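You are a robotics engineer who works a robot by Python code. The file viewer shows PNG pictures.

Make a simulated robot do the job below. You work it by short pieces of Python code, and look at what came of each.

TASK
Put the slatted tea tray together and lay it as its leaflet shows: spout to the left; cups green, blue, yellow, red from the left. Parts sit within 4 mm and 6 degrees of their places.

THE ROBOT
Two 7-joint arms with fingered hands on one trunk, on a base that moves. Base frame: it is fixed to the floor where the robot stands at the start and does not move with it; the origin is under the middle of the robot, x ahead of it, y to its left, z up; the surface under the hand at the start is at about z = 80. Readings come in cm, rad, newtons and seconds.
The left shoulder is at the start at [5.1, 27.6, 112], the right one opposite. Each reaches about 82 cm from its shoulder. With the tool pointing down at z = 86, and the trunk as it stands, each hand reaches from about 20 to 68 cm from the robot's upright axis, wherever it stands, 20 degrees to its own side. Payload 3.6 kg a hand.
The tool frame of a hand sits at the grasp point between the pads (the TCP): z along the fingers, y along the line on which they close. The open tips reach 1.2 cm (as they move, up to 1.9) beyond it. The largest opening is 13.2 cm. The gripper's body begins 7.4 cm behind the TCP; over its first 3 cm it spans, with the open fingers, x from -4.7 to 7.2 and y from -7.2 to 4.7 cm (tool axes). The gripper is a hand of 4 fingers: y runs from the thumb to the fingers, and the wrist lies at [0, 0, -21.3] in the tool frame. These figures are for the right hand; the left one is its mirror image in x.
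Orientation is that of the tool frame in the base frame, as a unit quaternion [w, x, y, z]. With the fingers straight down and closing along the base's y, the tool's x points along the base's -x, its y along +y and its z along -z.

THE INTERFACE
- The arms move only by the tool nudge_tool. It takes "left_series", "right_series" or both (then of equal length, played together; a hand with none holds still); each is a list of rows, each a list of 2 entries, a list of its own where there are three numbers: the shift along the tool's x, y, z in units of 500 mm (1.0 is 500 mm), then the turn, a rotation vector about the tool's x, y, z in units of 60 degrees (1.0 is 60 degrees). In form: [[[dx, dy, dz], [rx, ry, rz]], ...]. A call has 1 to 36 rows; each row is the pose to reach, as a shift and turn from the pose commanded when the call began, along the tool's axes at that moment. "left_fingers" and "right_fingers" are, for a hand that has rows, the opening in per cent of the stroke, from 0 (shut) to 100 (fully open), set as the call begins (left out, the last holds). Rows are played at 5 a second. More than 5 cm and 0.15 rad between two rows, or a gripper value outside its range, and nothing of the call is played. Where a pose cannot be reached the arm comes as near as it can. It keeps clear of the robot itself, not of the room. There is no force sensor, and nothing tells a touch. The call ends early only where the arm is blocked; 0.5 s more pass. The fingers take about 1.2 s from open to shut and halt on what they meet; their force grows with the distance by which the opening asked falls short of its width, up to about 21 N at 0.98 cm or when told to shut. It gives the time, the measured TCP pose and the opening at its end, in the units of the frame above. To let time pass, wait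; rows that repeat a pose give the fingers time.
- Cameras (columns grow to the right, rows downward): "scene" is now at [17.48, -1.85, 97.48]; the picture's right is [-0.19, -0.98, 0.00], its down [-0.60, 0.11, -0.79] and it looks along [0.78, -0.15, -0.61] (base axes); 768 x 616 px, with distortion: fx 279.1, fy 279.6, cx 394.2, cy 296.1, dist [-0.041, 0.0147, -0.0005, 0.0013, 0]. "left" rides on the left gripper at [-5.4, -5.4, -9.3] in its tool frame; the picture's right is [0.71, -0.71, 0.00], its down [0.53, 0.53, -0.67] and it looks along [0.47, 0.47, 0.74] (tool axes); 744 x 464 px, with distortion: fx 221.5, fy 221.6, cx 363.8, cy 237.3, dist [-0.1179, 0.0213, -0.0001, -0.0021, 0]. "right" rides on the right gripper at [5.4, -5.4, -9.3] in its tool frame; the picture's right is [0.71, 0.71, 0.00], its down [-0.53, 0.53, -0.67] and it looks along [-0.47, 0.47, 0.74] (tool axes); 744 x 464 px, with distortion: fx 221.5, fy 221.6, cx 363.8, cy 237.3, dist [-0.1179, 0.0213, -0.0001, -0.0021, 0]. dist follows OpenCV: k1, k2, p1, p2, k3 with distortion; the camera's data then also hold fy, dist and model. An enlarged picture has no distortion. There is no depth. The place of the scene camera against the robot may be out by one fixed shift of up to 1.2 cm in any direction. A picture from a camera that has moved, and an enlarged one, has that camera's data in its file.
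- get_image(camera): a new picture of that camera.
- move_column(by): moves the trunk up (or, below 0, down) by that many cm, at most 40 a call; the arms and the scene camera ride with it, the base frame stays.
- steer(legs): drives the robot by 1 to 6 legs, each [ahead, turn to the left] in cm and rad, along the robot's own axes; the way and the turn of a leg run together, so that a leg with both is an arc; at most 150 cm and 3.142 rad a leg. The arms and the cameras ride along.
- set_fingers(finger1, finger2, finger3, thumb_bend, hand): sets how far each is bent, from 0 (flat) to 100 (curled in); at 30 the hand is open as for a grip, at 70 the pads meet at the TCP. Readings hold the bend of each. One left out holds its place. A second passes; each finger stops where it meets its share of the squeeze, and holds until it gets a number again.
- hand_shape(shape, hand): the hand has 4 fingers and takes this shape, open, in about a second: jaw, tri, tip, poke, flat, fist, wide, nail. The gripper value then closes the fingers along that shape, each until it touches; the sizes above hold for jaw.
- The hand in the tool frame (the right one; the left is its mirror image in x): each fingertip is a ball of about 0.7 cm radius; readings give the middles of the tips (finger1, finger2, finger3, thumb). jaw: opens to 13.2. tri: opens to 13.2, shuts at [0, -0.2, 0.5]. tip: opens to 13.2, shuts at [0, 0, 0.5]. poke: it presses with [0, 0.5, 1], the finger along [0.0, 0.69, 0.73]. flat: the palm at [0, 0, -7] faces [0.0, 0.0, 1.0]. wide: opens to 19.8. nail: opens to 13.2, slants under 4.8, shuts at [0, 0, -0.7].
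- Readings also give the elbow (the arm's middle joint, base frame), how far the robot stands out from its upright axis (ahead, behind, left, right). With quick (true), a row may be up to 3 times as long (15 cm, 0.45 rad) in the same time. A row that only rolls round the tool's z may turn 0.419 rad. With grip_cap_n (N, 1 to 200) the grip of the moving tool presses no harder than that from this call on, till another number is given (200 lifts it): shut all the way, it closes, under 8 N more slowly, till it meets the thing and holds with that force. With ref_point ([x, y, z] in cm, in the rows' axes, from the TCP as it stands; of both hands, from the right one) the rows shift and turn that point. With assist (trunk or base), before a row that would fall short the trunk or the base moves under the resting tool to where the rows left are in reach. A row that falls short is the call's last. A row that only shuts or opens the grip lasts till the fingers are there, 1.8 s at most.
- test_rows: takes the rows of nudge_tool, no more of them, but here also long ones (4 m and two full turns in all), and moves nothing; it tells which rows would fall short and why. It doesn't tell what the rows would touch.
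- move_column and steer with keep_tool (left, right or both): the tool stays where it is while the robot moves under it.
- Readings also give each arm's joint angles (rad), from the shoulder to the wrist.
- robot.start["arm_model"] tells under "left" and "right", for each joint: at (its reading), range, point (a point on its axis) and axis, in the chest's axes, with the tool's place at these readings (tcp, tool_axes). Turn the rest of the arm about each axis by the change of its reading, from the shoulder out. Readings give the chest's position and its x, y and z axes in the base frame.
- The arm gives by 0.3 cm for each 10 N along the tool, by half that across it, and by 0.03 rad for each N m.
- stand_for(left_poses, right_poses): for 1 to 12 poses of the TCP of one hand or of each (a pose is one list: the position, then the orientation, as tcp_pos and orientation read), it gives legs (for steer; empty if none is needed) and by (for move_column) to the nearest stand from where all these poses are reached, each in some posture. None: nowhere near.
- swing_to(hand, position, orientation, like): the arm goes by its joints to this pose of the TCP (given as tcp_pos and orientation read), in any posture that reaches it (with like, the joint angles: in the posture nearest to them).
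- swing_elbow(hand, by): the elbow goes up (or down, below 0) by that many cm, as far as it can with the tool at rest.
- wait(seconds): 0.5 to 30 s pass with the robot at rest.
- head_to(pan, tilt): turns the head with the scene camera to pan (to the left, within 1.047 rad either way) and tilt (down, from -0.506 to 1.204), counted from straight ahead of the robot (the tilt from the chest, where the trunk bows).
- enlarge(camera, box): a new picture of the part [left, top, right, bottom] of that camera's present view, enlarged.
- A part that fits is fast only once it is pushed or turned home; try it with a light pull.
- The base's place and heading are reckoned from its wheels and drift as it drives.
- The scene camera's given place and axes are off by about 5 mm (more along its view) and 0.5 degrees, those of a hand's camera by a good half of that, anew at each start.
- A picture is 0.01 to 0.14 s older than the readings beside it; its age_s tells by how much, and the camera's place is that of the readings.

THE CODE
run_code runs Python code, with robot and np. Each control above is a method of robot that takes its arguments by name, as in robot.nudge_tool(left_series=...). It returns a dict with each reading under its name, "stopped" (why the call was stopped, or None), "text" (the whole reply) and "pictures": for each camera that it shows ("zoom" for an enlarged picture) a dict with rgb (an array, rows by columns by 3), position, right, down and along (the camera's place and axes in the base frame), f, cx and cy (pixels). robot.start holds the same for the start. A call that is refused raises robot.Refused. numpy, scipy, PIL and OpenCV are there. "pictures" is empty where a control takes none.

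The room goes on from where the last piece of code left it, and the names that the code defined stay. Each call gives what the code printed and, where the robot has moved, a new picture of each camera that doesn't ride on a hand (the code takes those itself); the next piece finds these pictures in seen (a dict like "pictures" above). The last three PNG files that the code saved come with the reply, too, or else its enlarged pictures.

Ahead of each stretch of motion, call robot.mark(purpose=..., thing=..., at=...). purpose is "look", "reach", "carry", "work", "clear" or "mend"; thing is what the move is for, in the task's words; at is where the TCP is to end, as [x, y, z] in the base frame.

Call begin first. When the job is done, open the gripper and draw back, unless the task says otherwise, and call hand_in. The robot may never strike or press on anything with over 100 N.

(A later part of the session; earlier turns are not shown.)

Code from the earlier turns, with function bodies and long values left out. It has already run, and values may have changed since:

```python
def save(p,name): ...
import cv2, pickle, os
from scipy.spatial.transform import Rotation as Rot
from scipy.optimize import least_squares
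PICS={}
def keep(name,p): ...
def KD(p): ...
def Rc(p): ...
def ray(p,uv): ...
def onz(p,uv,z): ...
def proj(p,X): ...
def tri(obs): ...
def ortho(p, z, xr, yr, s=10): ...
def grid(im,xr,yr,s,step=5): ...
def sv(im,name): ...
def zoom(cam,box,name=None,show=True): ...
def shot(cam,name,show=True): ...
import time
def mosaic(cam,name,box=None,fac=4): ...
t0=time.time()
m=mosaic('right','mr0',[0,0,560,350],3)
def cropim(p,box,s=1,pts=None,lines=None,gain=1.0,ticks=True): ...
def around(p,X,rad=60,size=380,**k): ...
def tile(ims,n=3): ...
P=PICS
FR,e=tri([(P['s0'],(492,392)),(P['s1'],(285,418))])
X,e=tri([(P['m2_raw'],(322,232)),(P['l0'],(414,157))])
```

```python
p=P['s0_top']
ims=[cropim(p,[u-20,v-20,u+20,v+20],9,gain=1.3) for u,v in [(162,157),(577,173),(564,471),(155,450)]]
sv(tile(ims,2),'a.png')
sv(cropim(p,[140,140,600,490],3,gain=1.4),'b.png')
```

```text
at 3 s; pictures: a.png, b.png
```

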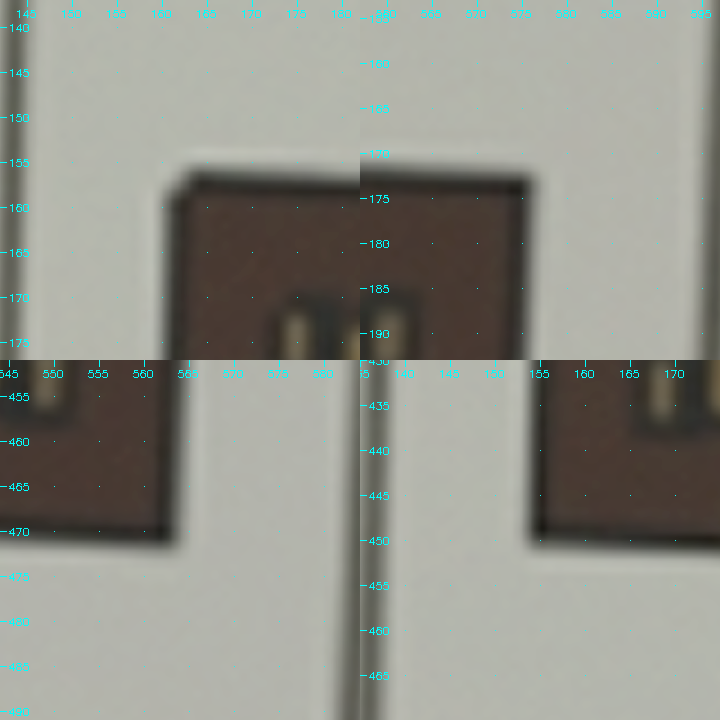

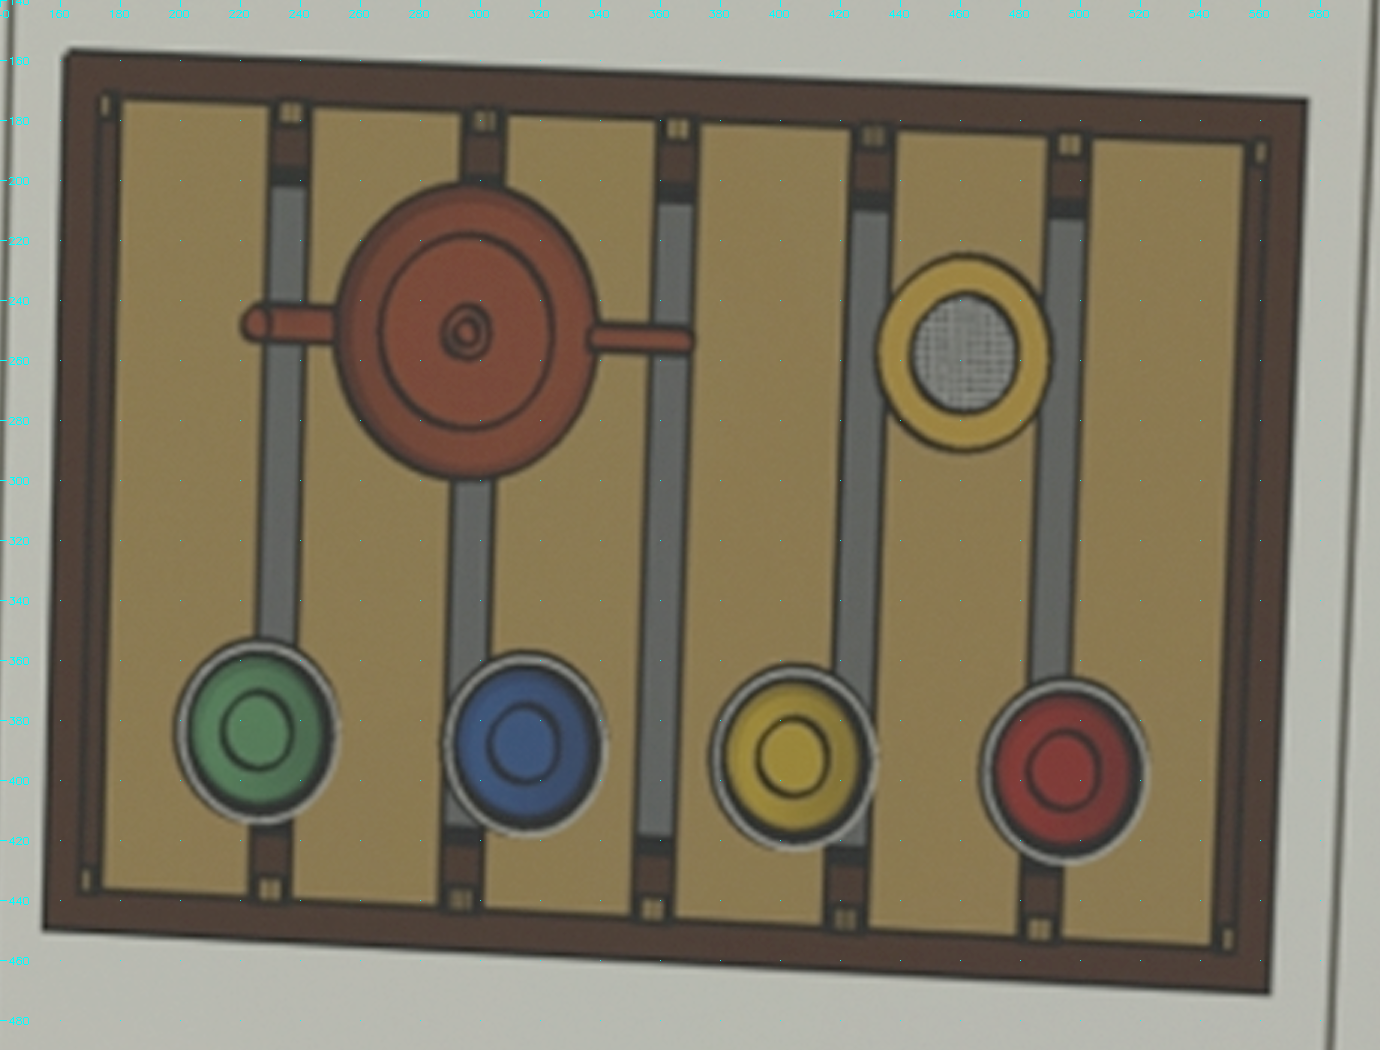

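```python
def T3(*obs):
    X,e=tri([(P[n],uv) for n,uv in obs]); print(X,[list(a) for a in e]); return X
print('lid'); T3(('s0',(360,171)),('m1',(570,263)),('m2',(1225/0.45,221/0.45)))
print('pan FL'); T3(('s0',(395,193)),('m1',(784,327)))
print('pan BL'); T3(('s0',(407,164)),('m1',(846,203)))
print('pan BR'); T3(('s0',(580,171)),('m1',(1525,143)))
for z in [82.5,83]:
    print(z,onz(P['m1'],[(784,327),(846,203),(1525,143)],z))
def qdown(yaw):
    R=Rot.from_euler('z',yaw,degrees=True)*Rot.from_matrix(np.diag([-1,1,-1.]))
    x,y,z,w=R.as_quat(); return [w,x,y,z]
for name,h,pos in [('pan near','right',[56,-28,82]),('pan mid','right',[65,-32,82]),('lid','right',[73,-6,83]),('coaster','left',[77,42,81]),('slat','left',[59,47,83]),('slat6','left',[37.5,-8.5,85]),('cup','right',[62,6,83])]:
    try:
        r=robot.stand_for(**{h+'_poses':[pos+qdown(-20)]}); print(name,r['text'])
    except Exception as e: print(name,e)
```

```text
lid
[81.272 -6.513 82.574] [[np.float64(-0.2), np.float64(-0.2)], [np.float64(4.8), np.float64(8.5)], [np.float64(5.3), np.float64(-7.4)]]
pan FL
[ 67.064 -11.529  82.268] [[np.float64(0.3), np.float64(-2.4)], [np.float64(2.8), np.float64(10.6)]]
pan BL
[ 86.98  -18.232  82.272] [[np.float64(0.0), np.float64(-0.1)], [np.float64(0.4), np.float64(0.5)]]
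pan BR
[ 64.096 -45.573  84.944] [[np.float64(-0.0), np.float64(0.3)], [np.float64(-0.1), np.float64(-1.0)]]
82.5 [[ 67.667 -11.645  82.5  ]
 [ 86.069 -18.087  82.5  ]
 [ 73.021 -52.64   82.5  ]]
83 [[ 65.975 -11.492  83.   ]
 [ 83.785 -17.727  83.   ]
 [ 71.157 -51.166  83.   ]]
pan near legs: [[7.5, 0.0]]
by: 0.0
pan mid legs: [[15.0, 0.0]]
by: 0.0
lid legs: [[0.0, 0.464], [16.77, 0.0], [0.0, -0.202]]
by: 0.0
coaster legs: [[0.0, 0.464], [16.77, 0.0], [0.0, -0.988]]
by: 0.0
slat legs: [[0.0, 0.785], [10.61, 0.0], [0.0, -0.785]]
by: 0.0
slat6 legs: [[7.5, 0.0]]
by: 10.0
cup legs: [[0.0, 0.785], [21.21, 0.0], [0.0, -0.785]]
by: 0.0
at 3 s; pictures: scene
```

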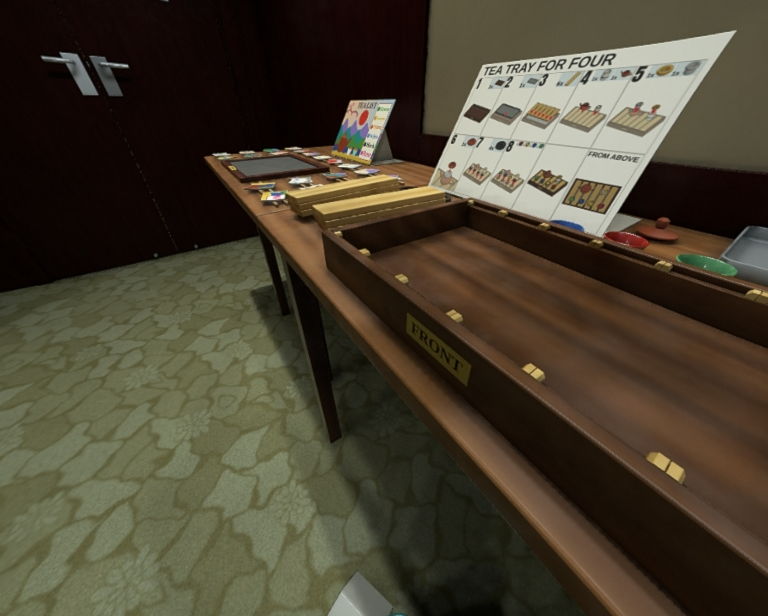

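```python
def circ(c,r,n=48):
    a=np.linspace(0,2*np.pi,n+1); return np.c_[c[0]+r*np.cos(a),c[1]+r*np.sin(a),np.full(n+1,c[2])]
zl=zoom('left',[420,0,744,464],'zl',False); zr=zoom('right',[420,0,744,240],'zr',False)
ax=[[0,0,z] for z in range(0,121,10)]
sv(cropim(P['l0'],[372,0,744,464],2.4,pts=ax,lines=[circ([0,0,z],8) for z in (40,60,80)],gain=1.3),'a.png')
sv(cropim(P['r0'],[372,0,744,464],2.4,pts=ax,gain=1.3),'b.png')
print(proj(P['l0'],ax))
```

```text
[[ 478.083  105.167]
 [ 486.523  109.467]
 [ 496.241  114.512]
 [ 507.532  120.502]
 [ 520.785  127.705]
 [ 536.522  136.489]
 [ 555.47   147.368]
 [ 578.73   161.053]
 [ 608.331  178.545]
 [ 649.746  201.345]
 [ 727.448  233.279]
 [1020.015  305.402]
 [3903.302 1009.51 ]]
at 3 s; pictures: a.png, b.png
```

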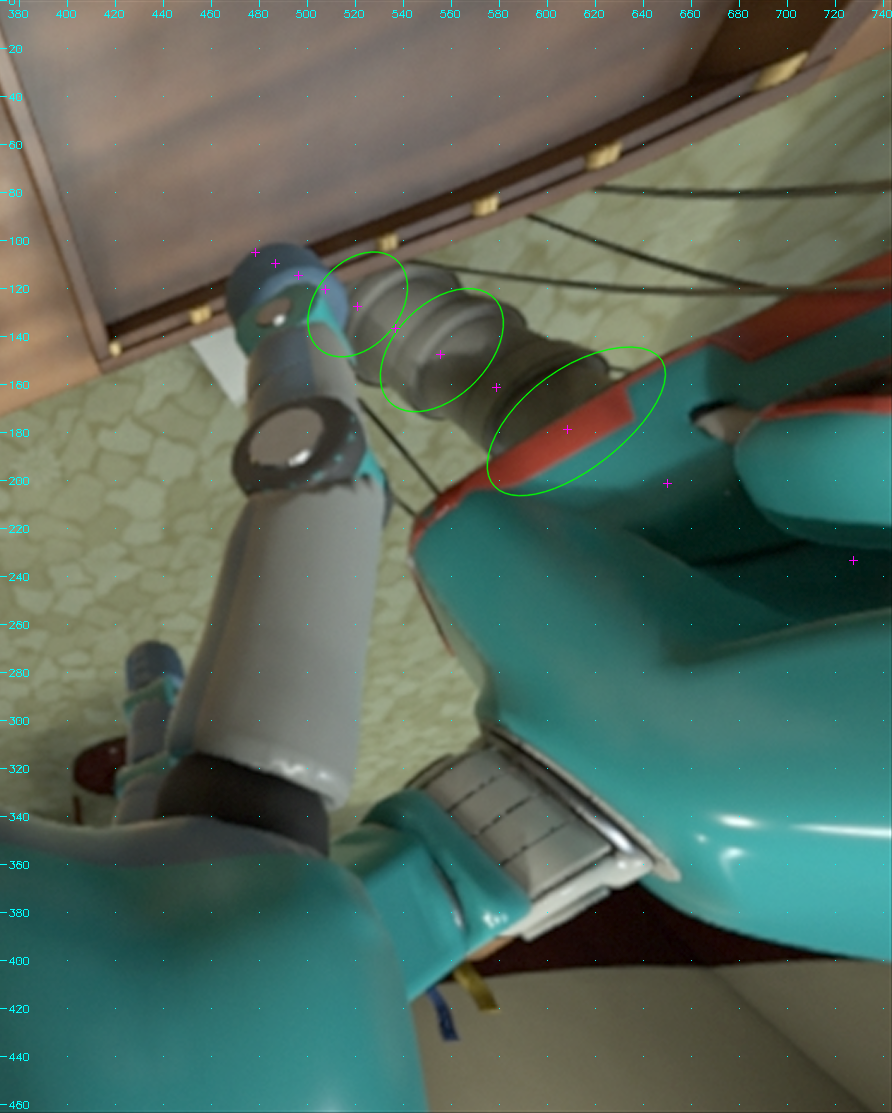

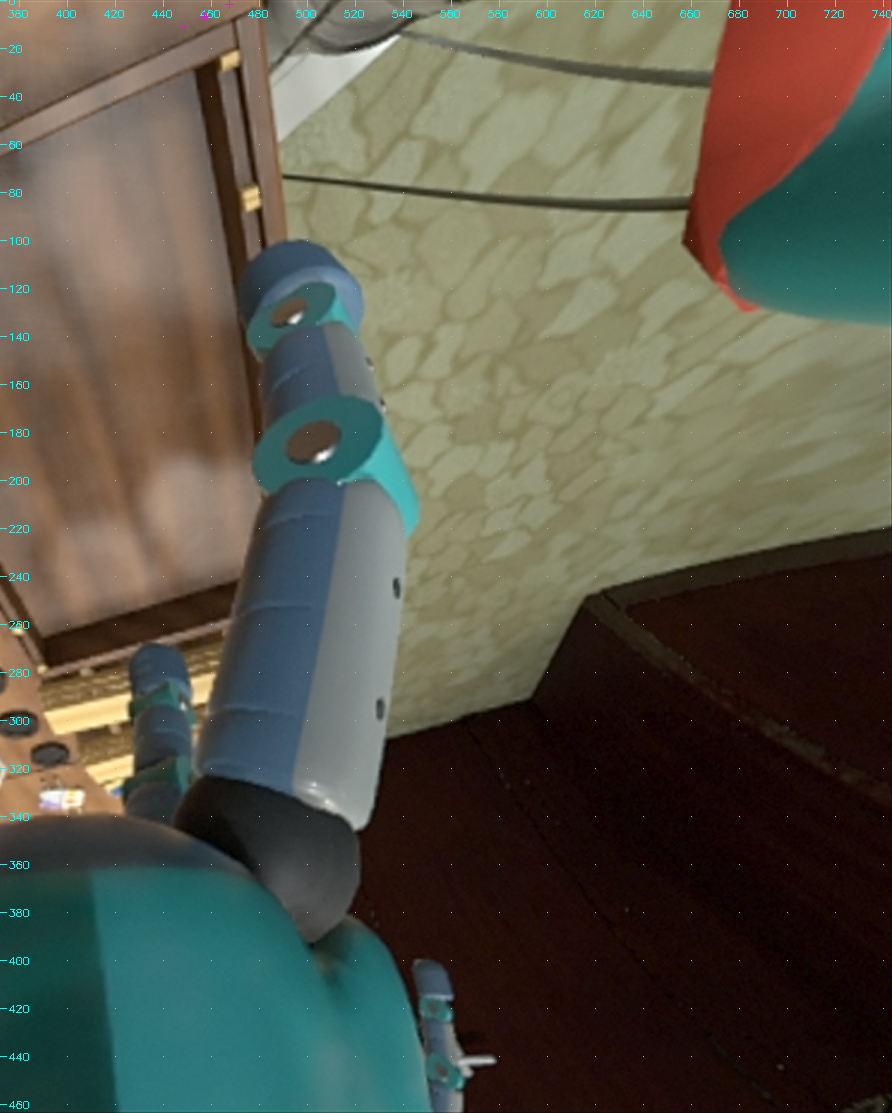

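```python
def q2R(q): return Rot.from_quat([q[1],q[2],q[3],q[0]]).as_matrix()
def R2q(R):
    x,y,z,w=Rot.from_matrix(R).as_quat(); return [float(w),float(x),float(y),float(z)]
def planeview(p,O,ex,ey,xr,yr,s=20):
    xs=np.arange(xr[0],xr[1],1/s); ys=np.arange(yr[0],yr[1],1/s)
    X,Y=np.meshgrid(xs,ys); Pw=np.array(O)+X.reshape(-1,1)*np.array(ex)+Y.reshape(-1,1)*np.array(ey)
    Xc=(Pw-np.array(p['position']))@Rc(p).T
    K,D=KD(p); zz=np.maximum(Xc[:,2],1e-3); x=Xc[:,0]/zz; y=Xc[:,1]/zz; r2=x*x+y*y
    k=1+D[0]*r2+D[1]*r2**2
    u=K[0,0]*(x*k+2*D[2]*x*y+D[3]*(r2+2*x*x))+K[0,2]; v=K[1,1]*(y*k+D[2]*(r2+2*y*y)+2*D[3]*x*y)+K[1,2]
    bad=(Xc[:,2]<0.1)|(r2>8); u[bad]=-10; v[bad]=-10
    return cv2.remap(p['rgb'],u.reshape(X.shape).astype('f4'),v.reshape(X.shape).astype('f4'),cv2.INTER_CUBIC)
def grid2(im,xr,yr,s,step=1,flipy=False):
    im=np.ascontiguousarray(im).copy()
    for y in np.arange(np.ceil(yr[0]/step)*step,yr[1],step):
        v=int(round((y-yr[0])*s)); cv2.putText(im,'%g'%(-y if flipy else y),(2,v+4),0,0.35,(0,255,255),1)
        for x in np.arange(np.ceil(xr[0]/step)*step,xr[1],step):
            u=int(round((x-xr[0])*s)); cv2.circle(im,(u,v),1,(0,255,255),-1)
    for x in np.arange(np.ceil(xr[0]/step)*step,xr[1],step):
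        u=int(round((x-xr[0])*s)); cv2.putText(im,'%g'%x,(u-6,12),0,0.35,(0,255,255),1)
    return im
S0=robot.start
Rr=q2R(S0['right_orientation']); pr=np.array(S0['right_tcp_pos'])
ims=[]
for off in [0,-0.8]:
    im=planeview(P['r0'],pr+off*Rr[:,1],Rr[:,0],Rr[:,2],(-1,11),(-12,3),40); ims.append(grid2(im,(-1,11),(-12,3),40))
sv(tile(ims,2),'a.png')
print(T3(('l0',(543,225)),('r0',(657,100))))
print(T3(('l0',(543,225)),('r0',(683,129))))
# arm model
AM=S0['arm_model']
def fk(h,q,full=False):
    m=AM[h]; R=np.eye(3); t=np.zeros(3); pts=[]; axs=[]
    for i in range(7):
        a=np.array(m['axis'][i]); p=np.array(m['point'][i]); a=a/np.linalg.norm(a)
        pts.append(R@p+t); axs.append(R@a)
        Ri=Rot.from_rotvec(a*(q[i]-m['at'][i])).as_matrix()
        t=t+R@(p-Ri@p); R=R@Ri
    tcp=R@np.array(m['tcp'])+t; Rt=R@np.array(m['tool_axes']).T
    return (tcp,Rt,np.array(pts),np.array(axs)) if full else (tcp,Rt)
C0=np.array(S0['chest position']); CA0=np.array(S0['chest axes']).T
for h in ['left','right']:
    t,R=fk(h,S0[h+'_joint angles']); print(CA0@t+C0,S0[h+'_tcp_pos']); print(CA0@R)
```

```text
[ 7.79  18.795 86.345] [[np.float64(-2.0), np.float64(-5.5)], [np.float64(19.3), np.float64(-3.3)]]
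[ 7.79  18.795 86.345]
[10.883 19.865 90.499] [[np.float64(0.5), np.float64(1.2)], [np.float64(-4.4), np.float64(0.5)]]
[10.883 19.865 90.499]
[ 49.839  32.939 113.695] [49.94, 32.91, 113.51]
[[-1.    -0.001  0.001]
 [-0.001  1.    -0.001]
 [-0.001 -0.001 -1.   ]]
[ 41.161  -7.363 108.242] [41.22, -7.46, 108.13]
[[-1.    -0.     0.002]
 [-0.     1.     0.   ]
 [-0.002  0.    -1.   ]]
at 3 s; pictures: a.png
```

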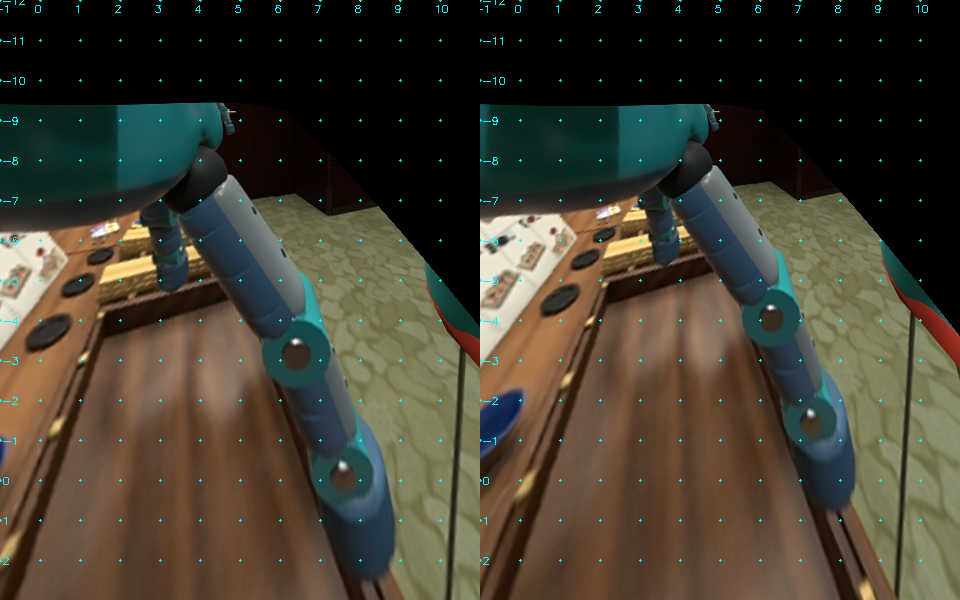

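```python
def multi(specs,rad=40,size=400,n=3,gain=1.4,**k):
    ims=[]
    for nm,(u,v) in specs:
        im=cropim(nm,[u-rad,v-rad,u+rad,v+rad],size/(2*rad),gain=gain,**k); cv2.putText(im,nm,(size-70,size-6),0,0.5,(255,255,0),1); ims.append(im)
    return tile(ims,n)
sv(multi([('mr0',(1670,60)),('mr0',(1020,450)),('mr0',(1360,975)),('ml0',(1125,570)),('ml0',(2140,140)),('m1',(1085,385))],rad=50,size=450),'a.png')
sv(multi([('m1',(1130,1130)),('m1',(1230,1330)),('m2',(1370,560)),('m2',(1930,440)),('m2',(2740,1510)),('m1',(430,1320))],rad=110,size=440),'b.png')
```

```text
at 3 s; pictures: a.png, b.png
```

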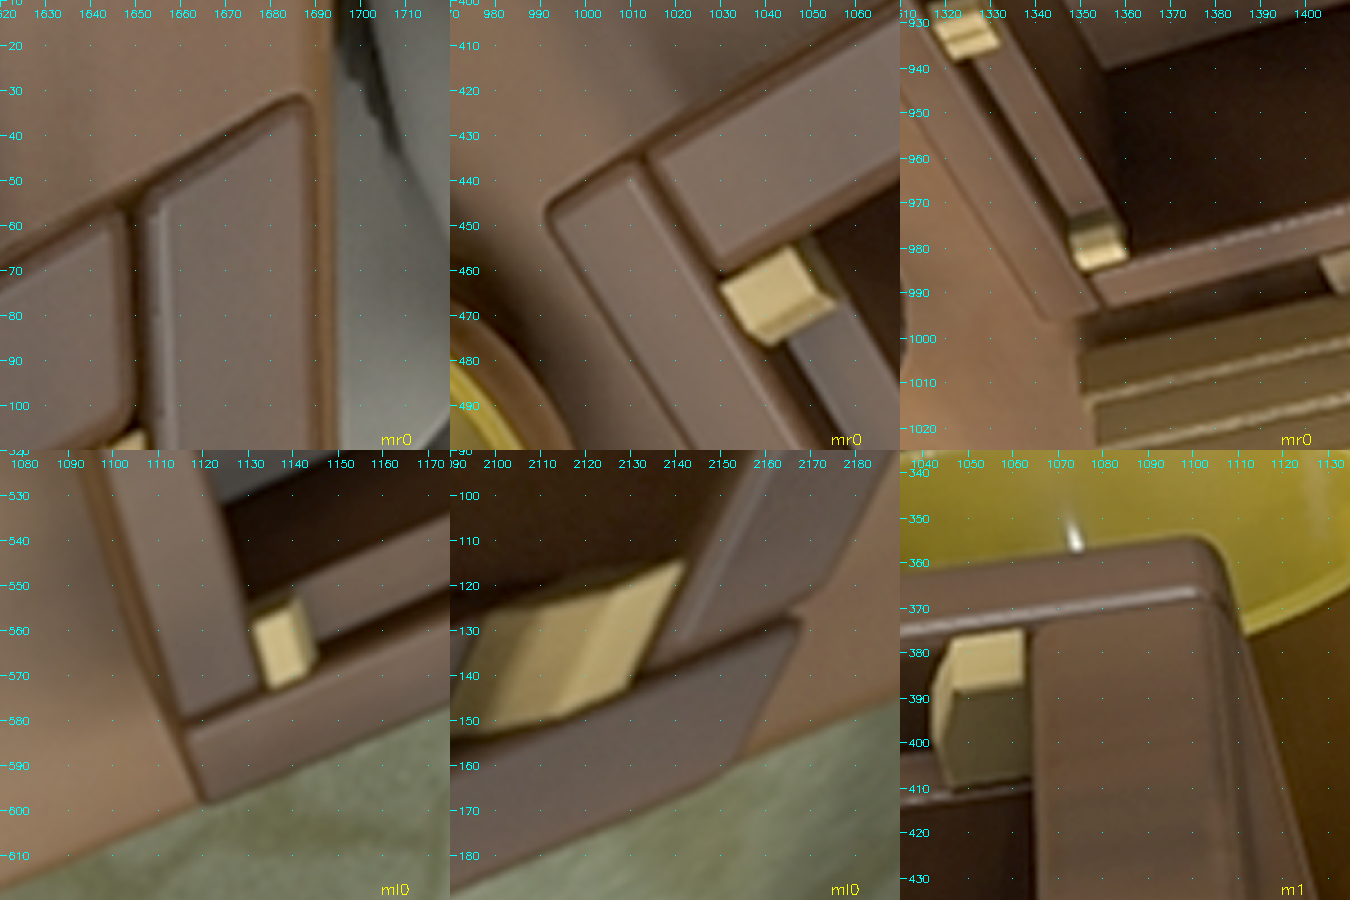

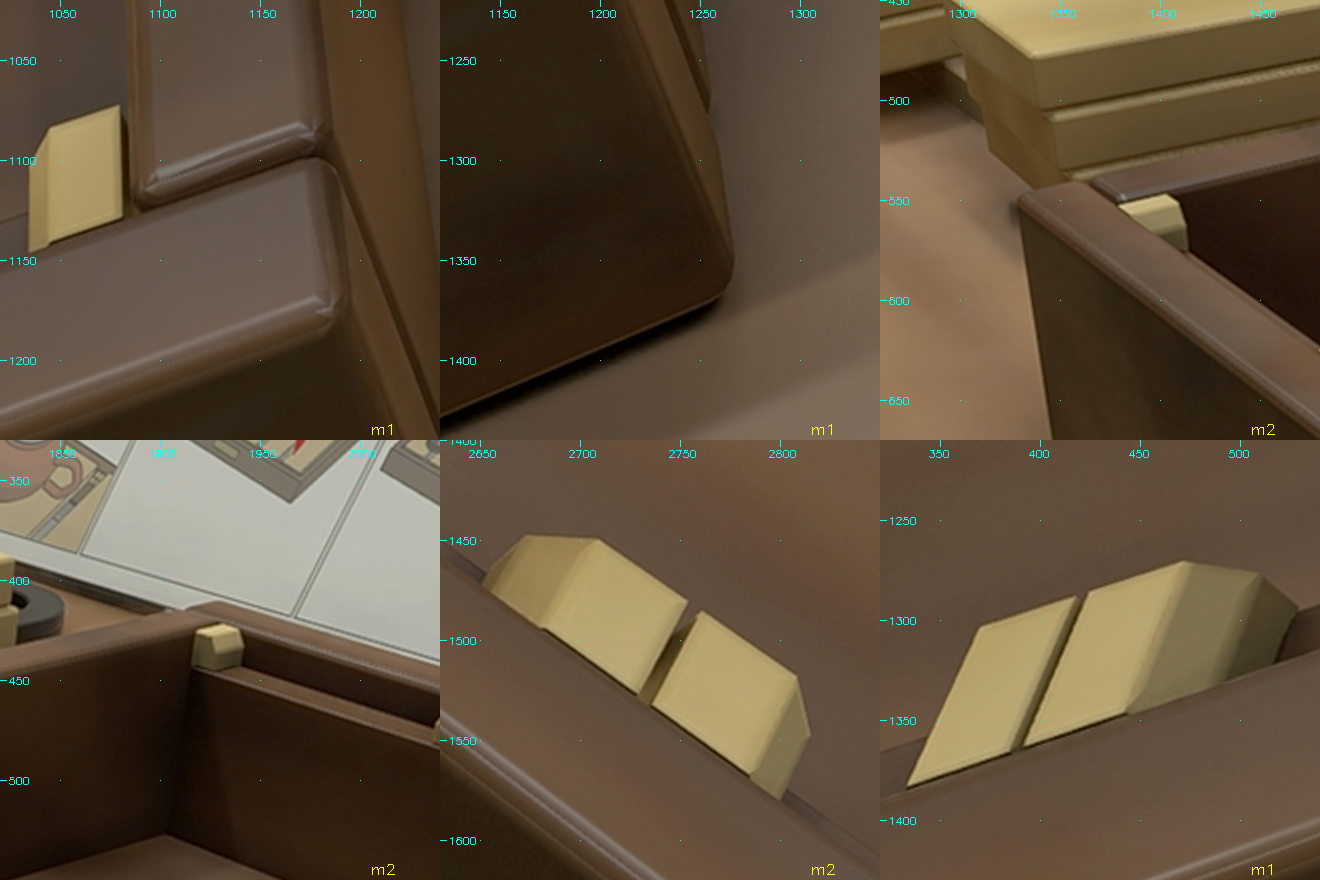

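```python
# ---------- bundle adjustment ----------
CAMOF={}   # pic -> (camera, epoch)
for n in P:
    CAMOF[n]=('scene' if n.startswith(('s','m1','m2')) else 'left' if n in('l0','ml0','ml0_raw','zl') else 'right',0)
PAR=dict(tx=43.3,ty=7.4,yaw=-20.,L=43.,W=26.5,zt=85.1,z0=80.,t=1.0,sl=0.8,zs=85.0,pitch=6.8,zl=84.,lw=0.8,zf=80.6)
PRI={}
for c,(sp,sr) in dict(scene=(0.5,0.5),left=(0.2,0.25),right=(0.2,0.25)).items():
    for k in 'xyz':
        PAR[c+'_p'+k]=0.; PRI[c+'_p'+k]=(0,sp); PAR[c+'_r'+k]=0.; PRI[c+'_r'+k]=(0,sr)
for k in 'xyz': PAR['sh_'+k]=0.; PRI['sh_'+k]=(0,0.5)
HEAD={0:0.003}
def corr(p,cam,ep=0,par=None,name=None):
    """camera with mount errors (and odometry offset of its epoch) applied, in the world of the present parameters"""
    par=par or PAR; q=dict(p); R=Rc(p)
    U,_,Vt=np.linalg.svd(R); R=U@Vt
    pos=np.array(p['position'],float)+R.T@np.array([par[cam+'_p'+k] for k in 'xyz'])
    R=Rot.from_rotvec(np.radians([par[cam+'_r'+k] for k in 'xyz'])).as_matrix()@R
    if cam=='scene': pos=pos+Rot.from_euler('z',HEAD[ep]).as_matrix()@np.array([par['sh_'+k] for k in 'xyz'])
    if ep>0:
        Rz=Rot.from_euler('z',par['e%d_a'%ep],degrees=True).as_matrix(); c=np.array([43.,7.,0])
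        pos=Rz@(pos-c)+c+[par['e%d_x'%ep],par['e%d_y'%ep],0]; R=R@Rz.T
    q['position']=pos; q['right'],q['down'],q['along']=R
    return q
def C(name,par=None): return corr(P[name],*CAMOF[name],par=par,name=name)
def TW(uvz,par=None):
    par=par or PAR; a=np.radians(par['yaw']); X=np.array(uvz,float)
    u,v,z=X[...,0],X[...,1],X[...,2]
    return np.stack([par['tx']+v*np.cos(a)+u*np.sin(a),par['ty']+v*np.sin(a)-u*np.cos(a),z],-1)
def WT(X,par=None):
    par=par or PAR; a=np.radians(par['yaw']); X=np.array(X,float)
    dx,dy=X[...,0]-par['tx'],X[...,1]-par['ty']
    return np.stack([dx*np.sin(a)-dy*np.cos(a),dx*np.cos(a)+dy*np.sin(a),X[...,2]],-1)
def feat(f,par):
    g=par; k=f[0]
    if k=='top': return TW([f[1]*g['L']/2,f[2]*g['W']/2,g['zt']],g)
    if k=='bot': return TW([f[1]*g['L']/2,f[2]*g['W']/2,g['z0']],g)
    if k=='sp':  return TW([f[1]*g['pitch'],f[2]*(g['W']/2-g['t']-g['sl']),g['zs']],g)
    if k=='fl':  return TW([f[1]*(g['L']/2-g['t']),f[2]*(g['W']/2-g['t']-g['lw']),g['zf']],g)
    if k=='in':  return TW([f[1]*(g['L']/2-g['t']),f[2]*(g['W']/2-g['t']),g['zt']],g)
    if k=='pt':  return np.array([g[f[1]+'_x'],g[f[1]+'_y'],g[f[1]+'_z']])
OBS=[]
def solve(free=None,fixed=(),verbose=True):
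    keys=[k for k in (free or PAR) if k not in fixed]
    def res(x,detail=False):
        par=dict(PAR); par.update(zip(keys,x)); cams={}; out=[]
        for n,f,uv,s in OBS:
            if n not in cams: cams[n]=C(n,par)
            out.append((proj(cams[n],feat(f,par))-uv)/s)
        if detail: return out
        out=list(np.concatenate(out))+[(par[k]-PRI[k][0])/PRI[k][1] for k in keys if k in PRI]+[(par[k]-PAR[k])/50 for k in keys]
        return np.array(out)
    r=least_squares(res,[PAR[k] for k in keys],loss='soft_l1',f_scale=2.)
    d=res(r.x,True); PAR.update(zip(keys,map(float,r.x)))
    sd=np.sqrt(np.diag(np.linalg.pinv(r.jac.T@r.jac)))
    if verbose:
        print('cost',r.cost,'n',len(OBS)); print(', '.join('%s=%.2f(%.2f)'%(k,PAR[k],s) for k,s in zip(keys,sd) if not k.startswith('P')))
        for o,e in zip(OBS,d):
            if np.abs(e).max()>2: print('  big',o[:3],np.round(e*o[3],1))
OBS+= [('mr0',('top',1,-1),(1690,29),2),('mr0',('top',1,1),(990,446),1.5),('mr0',('top',-1,1),(1342,997),1.5),
 ('ml0',('top',-1,-1),(1120,599),1.5),('ml0',('top',1,-1),(2153,161),2),('m1',('top',1,1),(1106,353),2),('m1',('top',1,-1),(1190,1176),4),
 ('m1',('bot',1,-1),(1266,1367),4),('m2',('top',-1,-1),(1327,548),2),('m2',('top',-1,1),(1916,409),3),
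 ('m2',('sp',2,-1),(2757,1483),2),('m1',('sp',2,-1),(421,1287),2),('m2',('fl',-1,1),(1903,527),2),('mr0',('fl',-1,1),(1355,940),1.5),('ml0',('fl',-1,-1),(1124,532),2),
 ('mr0',('in',1,1),(1030,462),1.5),('mr0',('in',1,-1),(1650,104),2),('ml0',('in',-1,-1),(1133,573),1.5),('ml0',('in',1,-1),(2131,141),2),('m1',('in',1,-1),(1086,1124),4)]
solve()
def featcrops(items,rad=30,size=270,n=5,gain=1.3):
    ims=[]
    for nm,f in items:
        c=C(nm); X=feat(f,PAR); u,v=proj(c,X)
        if not(0<u<c['rgb'].shape[1] and 0<v<c['rgb'].shape[0]): continue
        u,v=int(round(u)),int(round(v))
        im=cropim(c,[u-rad,v-rad,u+rad,v+rad],size/(2*rad),gain=gain,pts=[X]); cv2.putText(im,nm+' '+' '.join(map(str,f)),(30,size-6),0,0.5,(255,255,0),1); ims.append(im)
    return tile(ims,n)
sv(featcrops([('mr0',('sp',k,1)) for k in range(-2,3)]+[('ml0',('sp',k,-1)) for k in range(-2,3)]+[('m2',('sp',k,1)) for k in range(-2,3)]+[('m2',('sp',k,-1)) for k in range(-2,2)]+[('mr0',('sp',2,-1))]+[('m1',('sp',k,1)) for k in range(0,3)]),'a.png')
```

```text
cost 14.301412915669037 n 20
tx=43.35(0.18), ty=7.26(0.18), yaw=-20.61(0.19), L=42.22(0.29), W=27.13(0.26), zt=85.08(0.34), z0=79.88(0.43), t=1.16(0.03), sl=0.56(0.29), zs=85.33(0.42), pitch=6.74(0.12), zl=84.00(50.00), lw=0.72(0.11), zf=80.69(0.38), scene_px=0.16(0.11), scene_rx=0.29(0.23), scene_py=0.06(0.32), scene_ry=-0.47(0.22), scene_pz=-0.20(0.26), scene_rz=0.06(0.19), left_px=0.08(0.20), left_rx=0.17(0.24), left_py=0.13(0.18), left_ry=0.05(0.21), left_pz=0.04(0.18), left_rz=-0.20(0.18), right_px=-0.20(0.20), right_rx=0.08(0.19), right_py=0.00(0.18), right_ry=0.07(0.21), right_pz=0.10(0.18), right_rz=0.24(0.23), sh_x=-0.21(0.31), sh_y=0.32(0.24), sh_z=0.06(0.38)
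  big ('m2', ('top', -1, 1), (1916, 409)) [11.   1.1]
  big ('ml0', ('fl', -1, -1), (1124, 532)) [-6.3  2.1]
at 3 s; pictures: a.png
```

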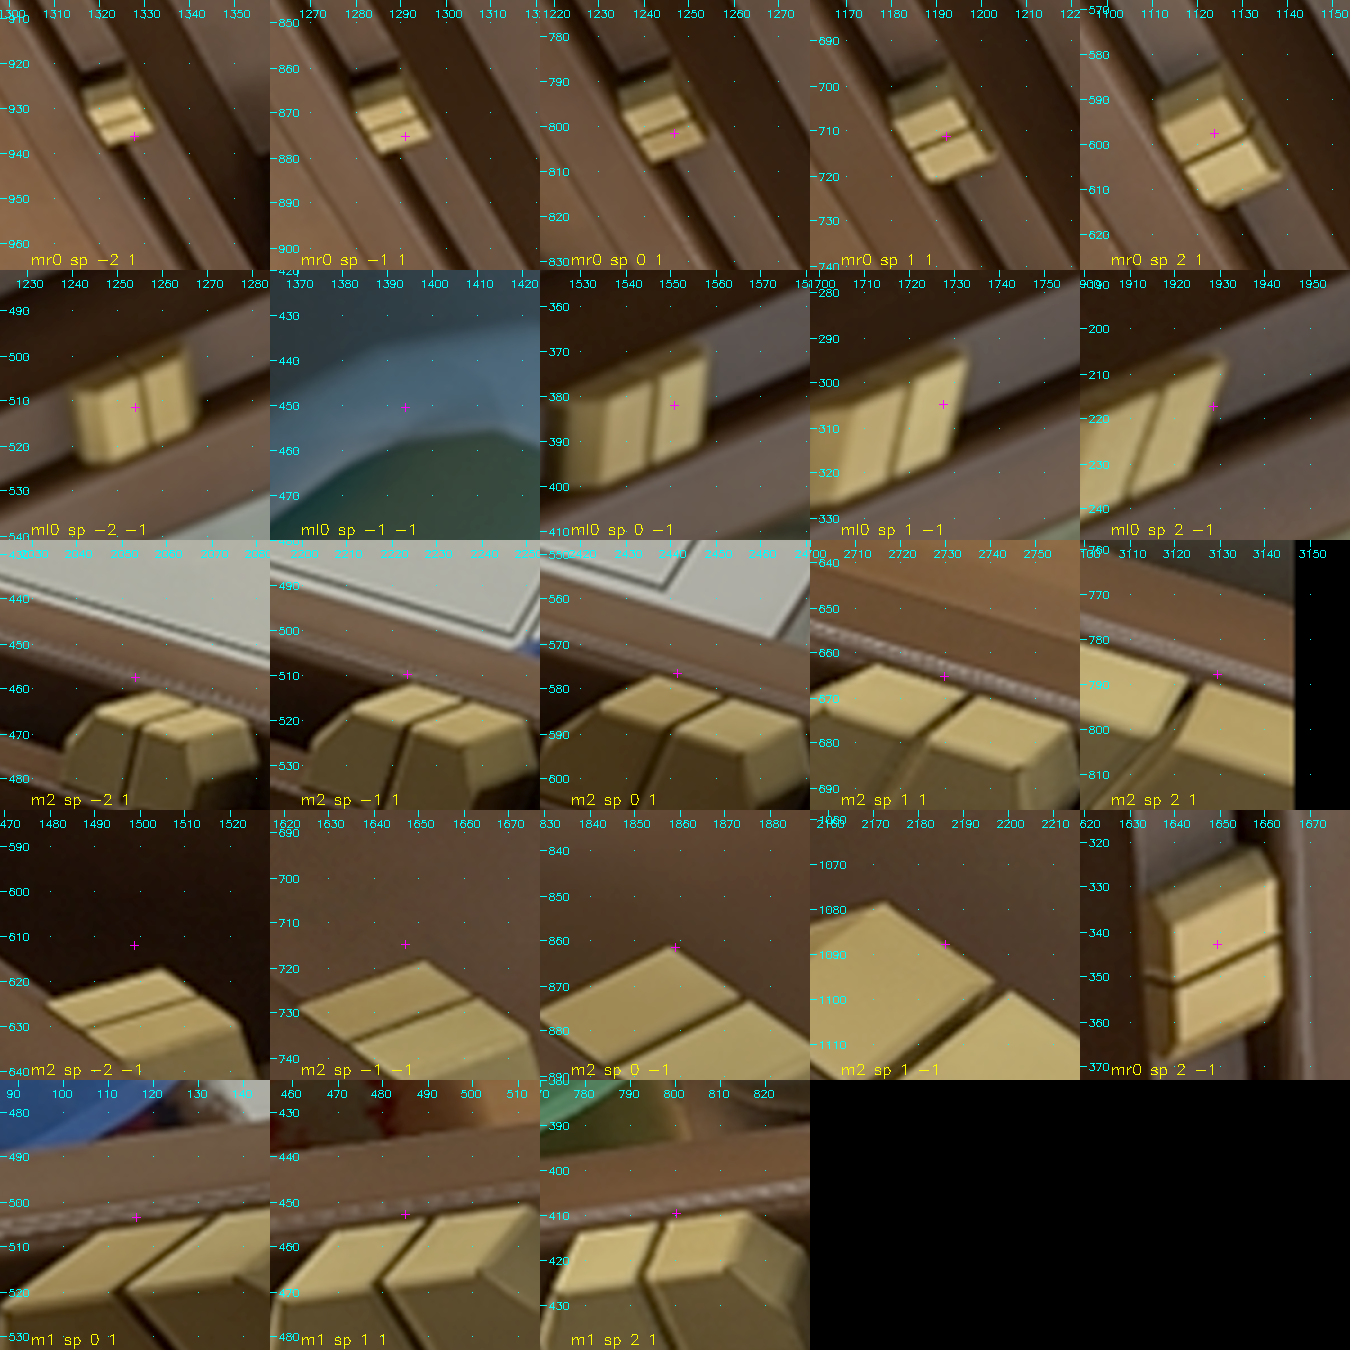

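```python
OBS=[o for o in OBS if not(o[0]=='m2' and o[1]==('top',-1,1))]
OBS+=[('mr0',('sp',k,1),uv,1) for k,uv in zip(range(-2,3),[(1329.5,930.3),(1296.5,870.5),(1254.5,797.5),(1201.5,708.5),(1136,597)])]
OBS+=[('ml0',('sp',k,-1),uv,1) for k,uv in [(-2,(1254.5,503.5)),(0,(1546.5,374.5)),(1,(1720.5,298.5)),(2,(1917.5,212.5))]]
OBS+=[('m2',('sp',k,1),uv,1) for k,uv in zip(range(-2,3),[(2053.5,468.3),(2228,520.5),(2448,590),(2725,675),(3117,802)])][:3]
OBS+=[('m2',('sp',k,-1),uv,1.5) for k,uv in [(-2,(1513,623.5)),(-1,(1662,726)),(0,(1874.5,873)),(1,(2198.5,1097))]]
OBS+=[('mr0',('sp',2,-1),(1640,351.8),1)]+[('m1',('sp',k,1),uv,1) for k,uv in [(0,(113,519.5)),(1,(479,468)),(2,(792.3,424))]]
solve()
def frame_lines(par=None):
    g=par or PAR; Ls=[]
    def rect(a,b,z): return TW([[-a,-b,z],[a,-b,z],[a,b,z],[-a,b,z],[-a,-b,z]],g)
    Ls+=[rect(g['L']/2,g['W']/2,g['zt']),rect(g['L']/2-g['t'],g['W']/2-g['t'],g['zt']),rect(g['L']/2-g['t'],g['W']/2-g['t']-g['lw'],g['zl']),rect(g['L']/2-g['t'],g['W']/2-g['t']-g['lw'],g['zf']),rect(g['L']/2,g['W']/2,g['z0'])]
    return Ls
sv(cropim(C('m1'),[0,300,1400,1500],0.95,lines=frame_lines(),gain=1.5),'a.png')
sv(cropim(C('m2'),[1300,350,2700,1100],1,lines=frame_lines(),gain=1.5),'b.png')
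```

```text
cost 36.29193086249303 n 39
tx=43.27(0.18), ty=7.33(0.17), yaw=-20.60(0.18), L=42.21(0.27), W=27.07(0.19), zt=85.10(0.28), z0=80.01(0.33), t=1.15(0.03), sl=0.85(0.03), zs=85.05(0.28), pitch=6.63(0.04), zl=84.00(50.00), lw=0.75(0.09), zf=80.69(0.32), scene_px=0.21(0.04), scene_rx=0.33(0.06), scene_py=-0.02(0.30), scene_ry=-0.44(0.15), scene_pz=-0.03(0.23), scene_rz=0.06(0.11), left_px=0.11(0.20), left_rx=0.23(0.24), left_py=0.15(0.18), left_ry=0.07(0.18), left_pz=0.04(0.17), left_rz=-0.20(0.16), right_px=-0.26(0.21), right_rx=0.06(0.13), right_py=0.02(0.17), right_ry=-0.05(0.20), right_pz=0.11(0.17), right_rz=0.11(0.20), sh_x=-0.27(0.28), sh_y=0.53(0.21), sh_z=0.03(0.37)
  big ('ml0', ('fl', -1, -1), (1124, 532)) [-7.   1.9]
  big ('mr0', ('sp', -2, 1), (1329.5, 930.3)) [2.3 0.2]
  big ('m2', ('sp', -2, 1), (2053.5, 468.3)) [ 2.1 -0.7]
  big ('m2', ('sp', -1, 1), (2228, 520.5)) [-2.7  0.4]
  big ('m2', ('sp', 0, 1), (2448, 590)) [-6.1 -1. ]
at 3 s; pictures: a.png, b.png
```

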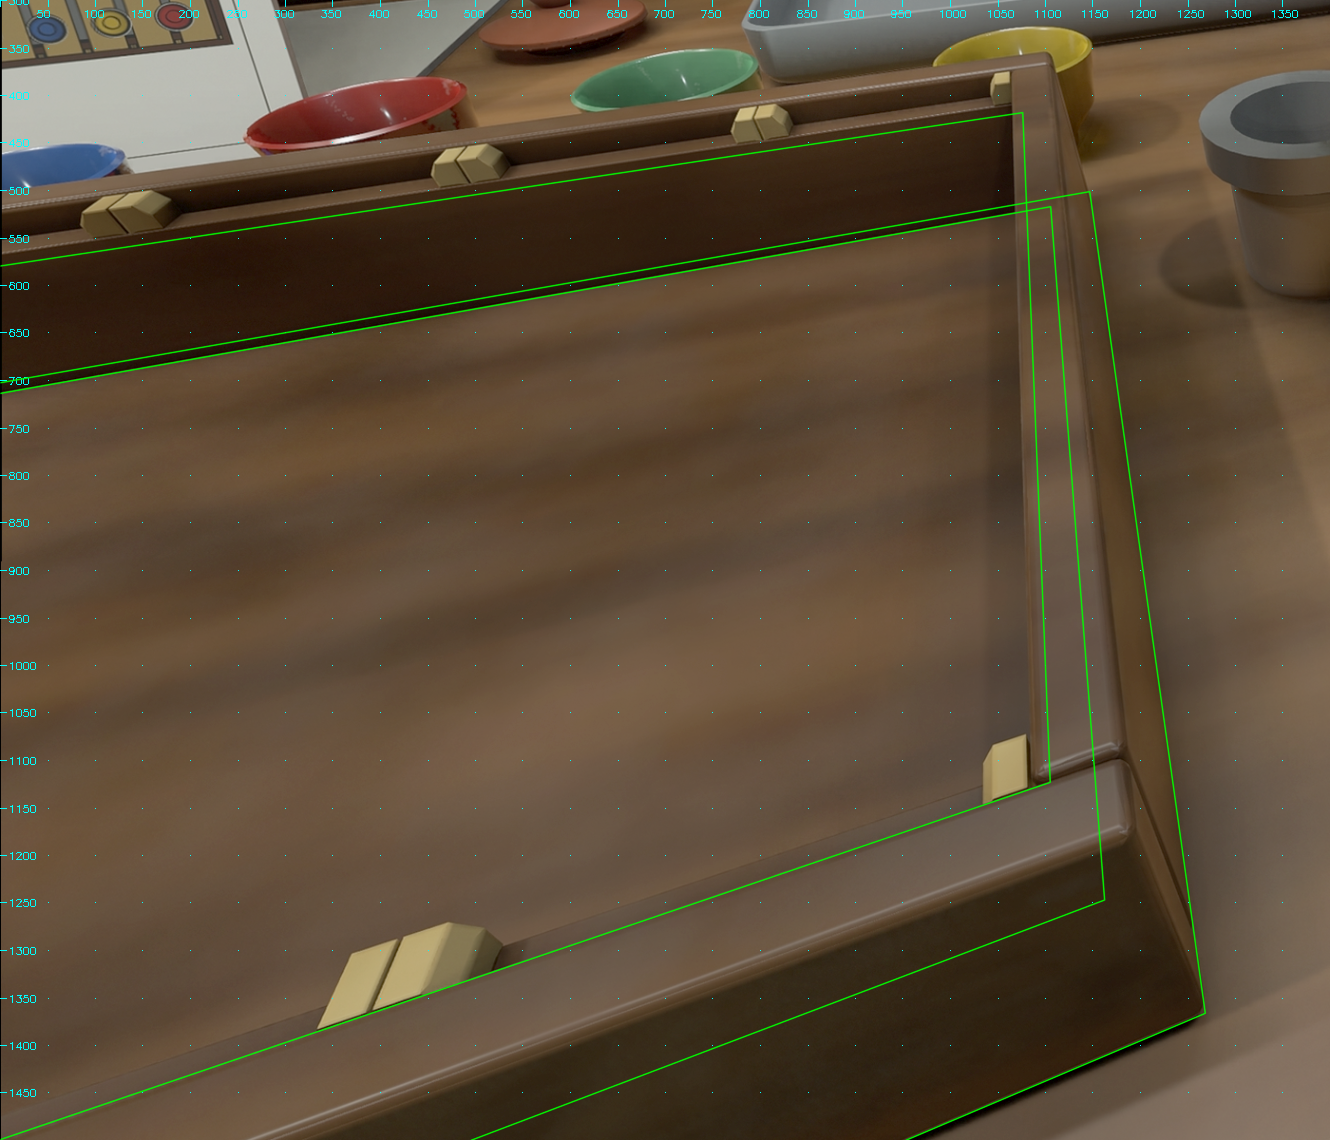

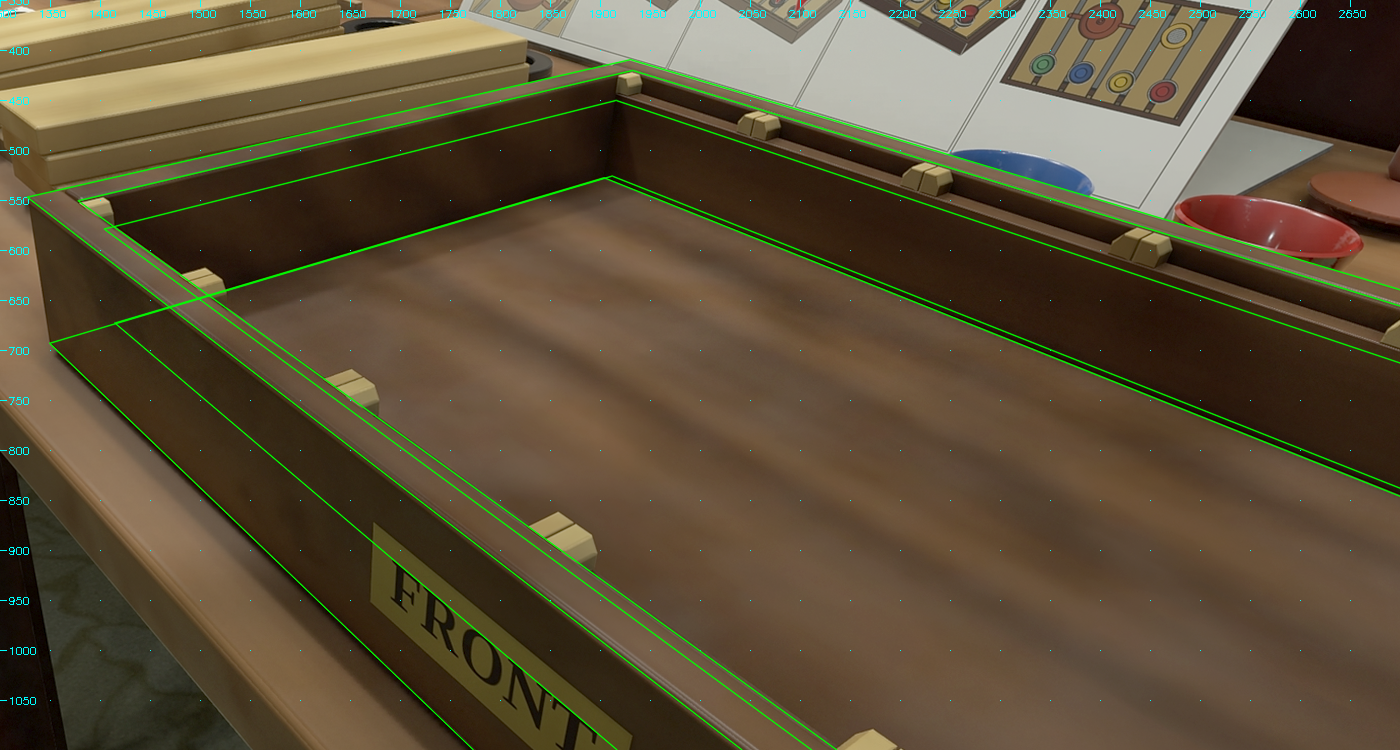

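```python
src=np.array([[161.7,156.7],[575.3,173.3],[562.7,470.3],[154.7,449.7]],'f4')
s=32; Lh,Wh=21.0,13.5
dst=np.array([[-Lh,Wh],[Lh,Wh],[Lh,-Wh],[-Lh,-Wh]])
def topx(uv): return np.c_[(uv[:,0]+22)*s,(14.5-uv[:,1])*s].astype('f4')
Hh=cv2.getPerspectiveTransform(src,topx(dst))
LT=cv2.warpPerspective(P['s0_top']['rgb'],Hh,(44*s,29*s),flags=cv2.INTER_CUBIC)
im=(255*(LT/255.)**(1/1.4)).astype('u1')
sv(grid2(im,(-22,22),(-14.5,14.5),s,1,flipy=True),'a.png')
def tview(nm,z,ur,vr,s=20,gain=1.3,step=1):
    c=C(nm) if isinstance(nm,str) else nm
    O=TW([0,0,z]); eu=TW([1,0,z])-O; ev=TW([0,1,z])-O
    im=planeview(c,O,eu,-ev,ur,(-vr[1],-vr[0]),s); im=(255*(im/255.)**(1/gain)).astype('u1')
    return grid2(im,ur,(-vr[1],-vr[0]),s,step,flipy=True)
sv(multi([('m1',(820,330)),('m1',(860,220)),('m1',(1520,170)),('m1',(1100,310)),('mr0',(330,50)),('mr0',(40,300))],rad=70,size=420),'b.png')
```

```text
at 3 s; pictures: a.png, b.png
```

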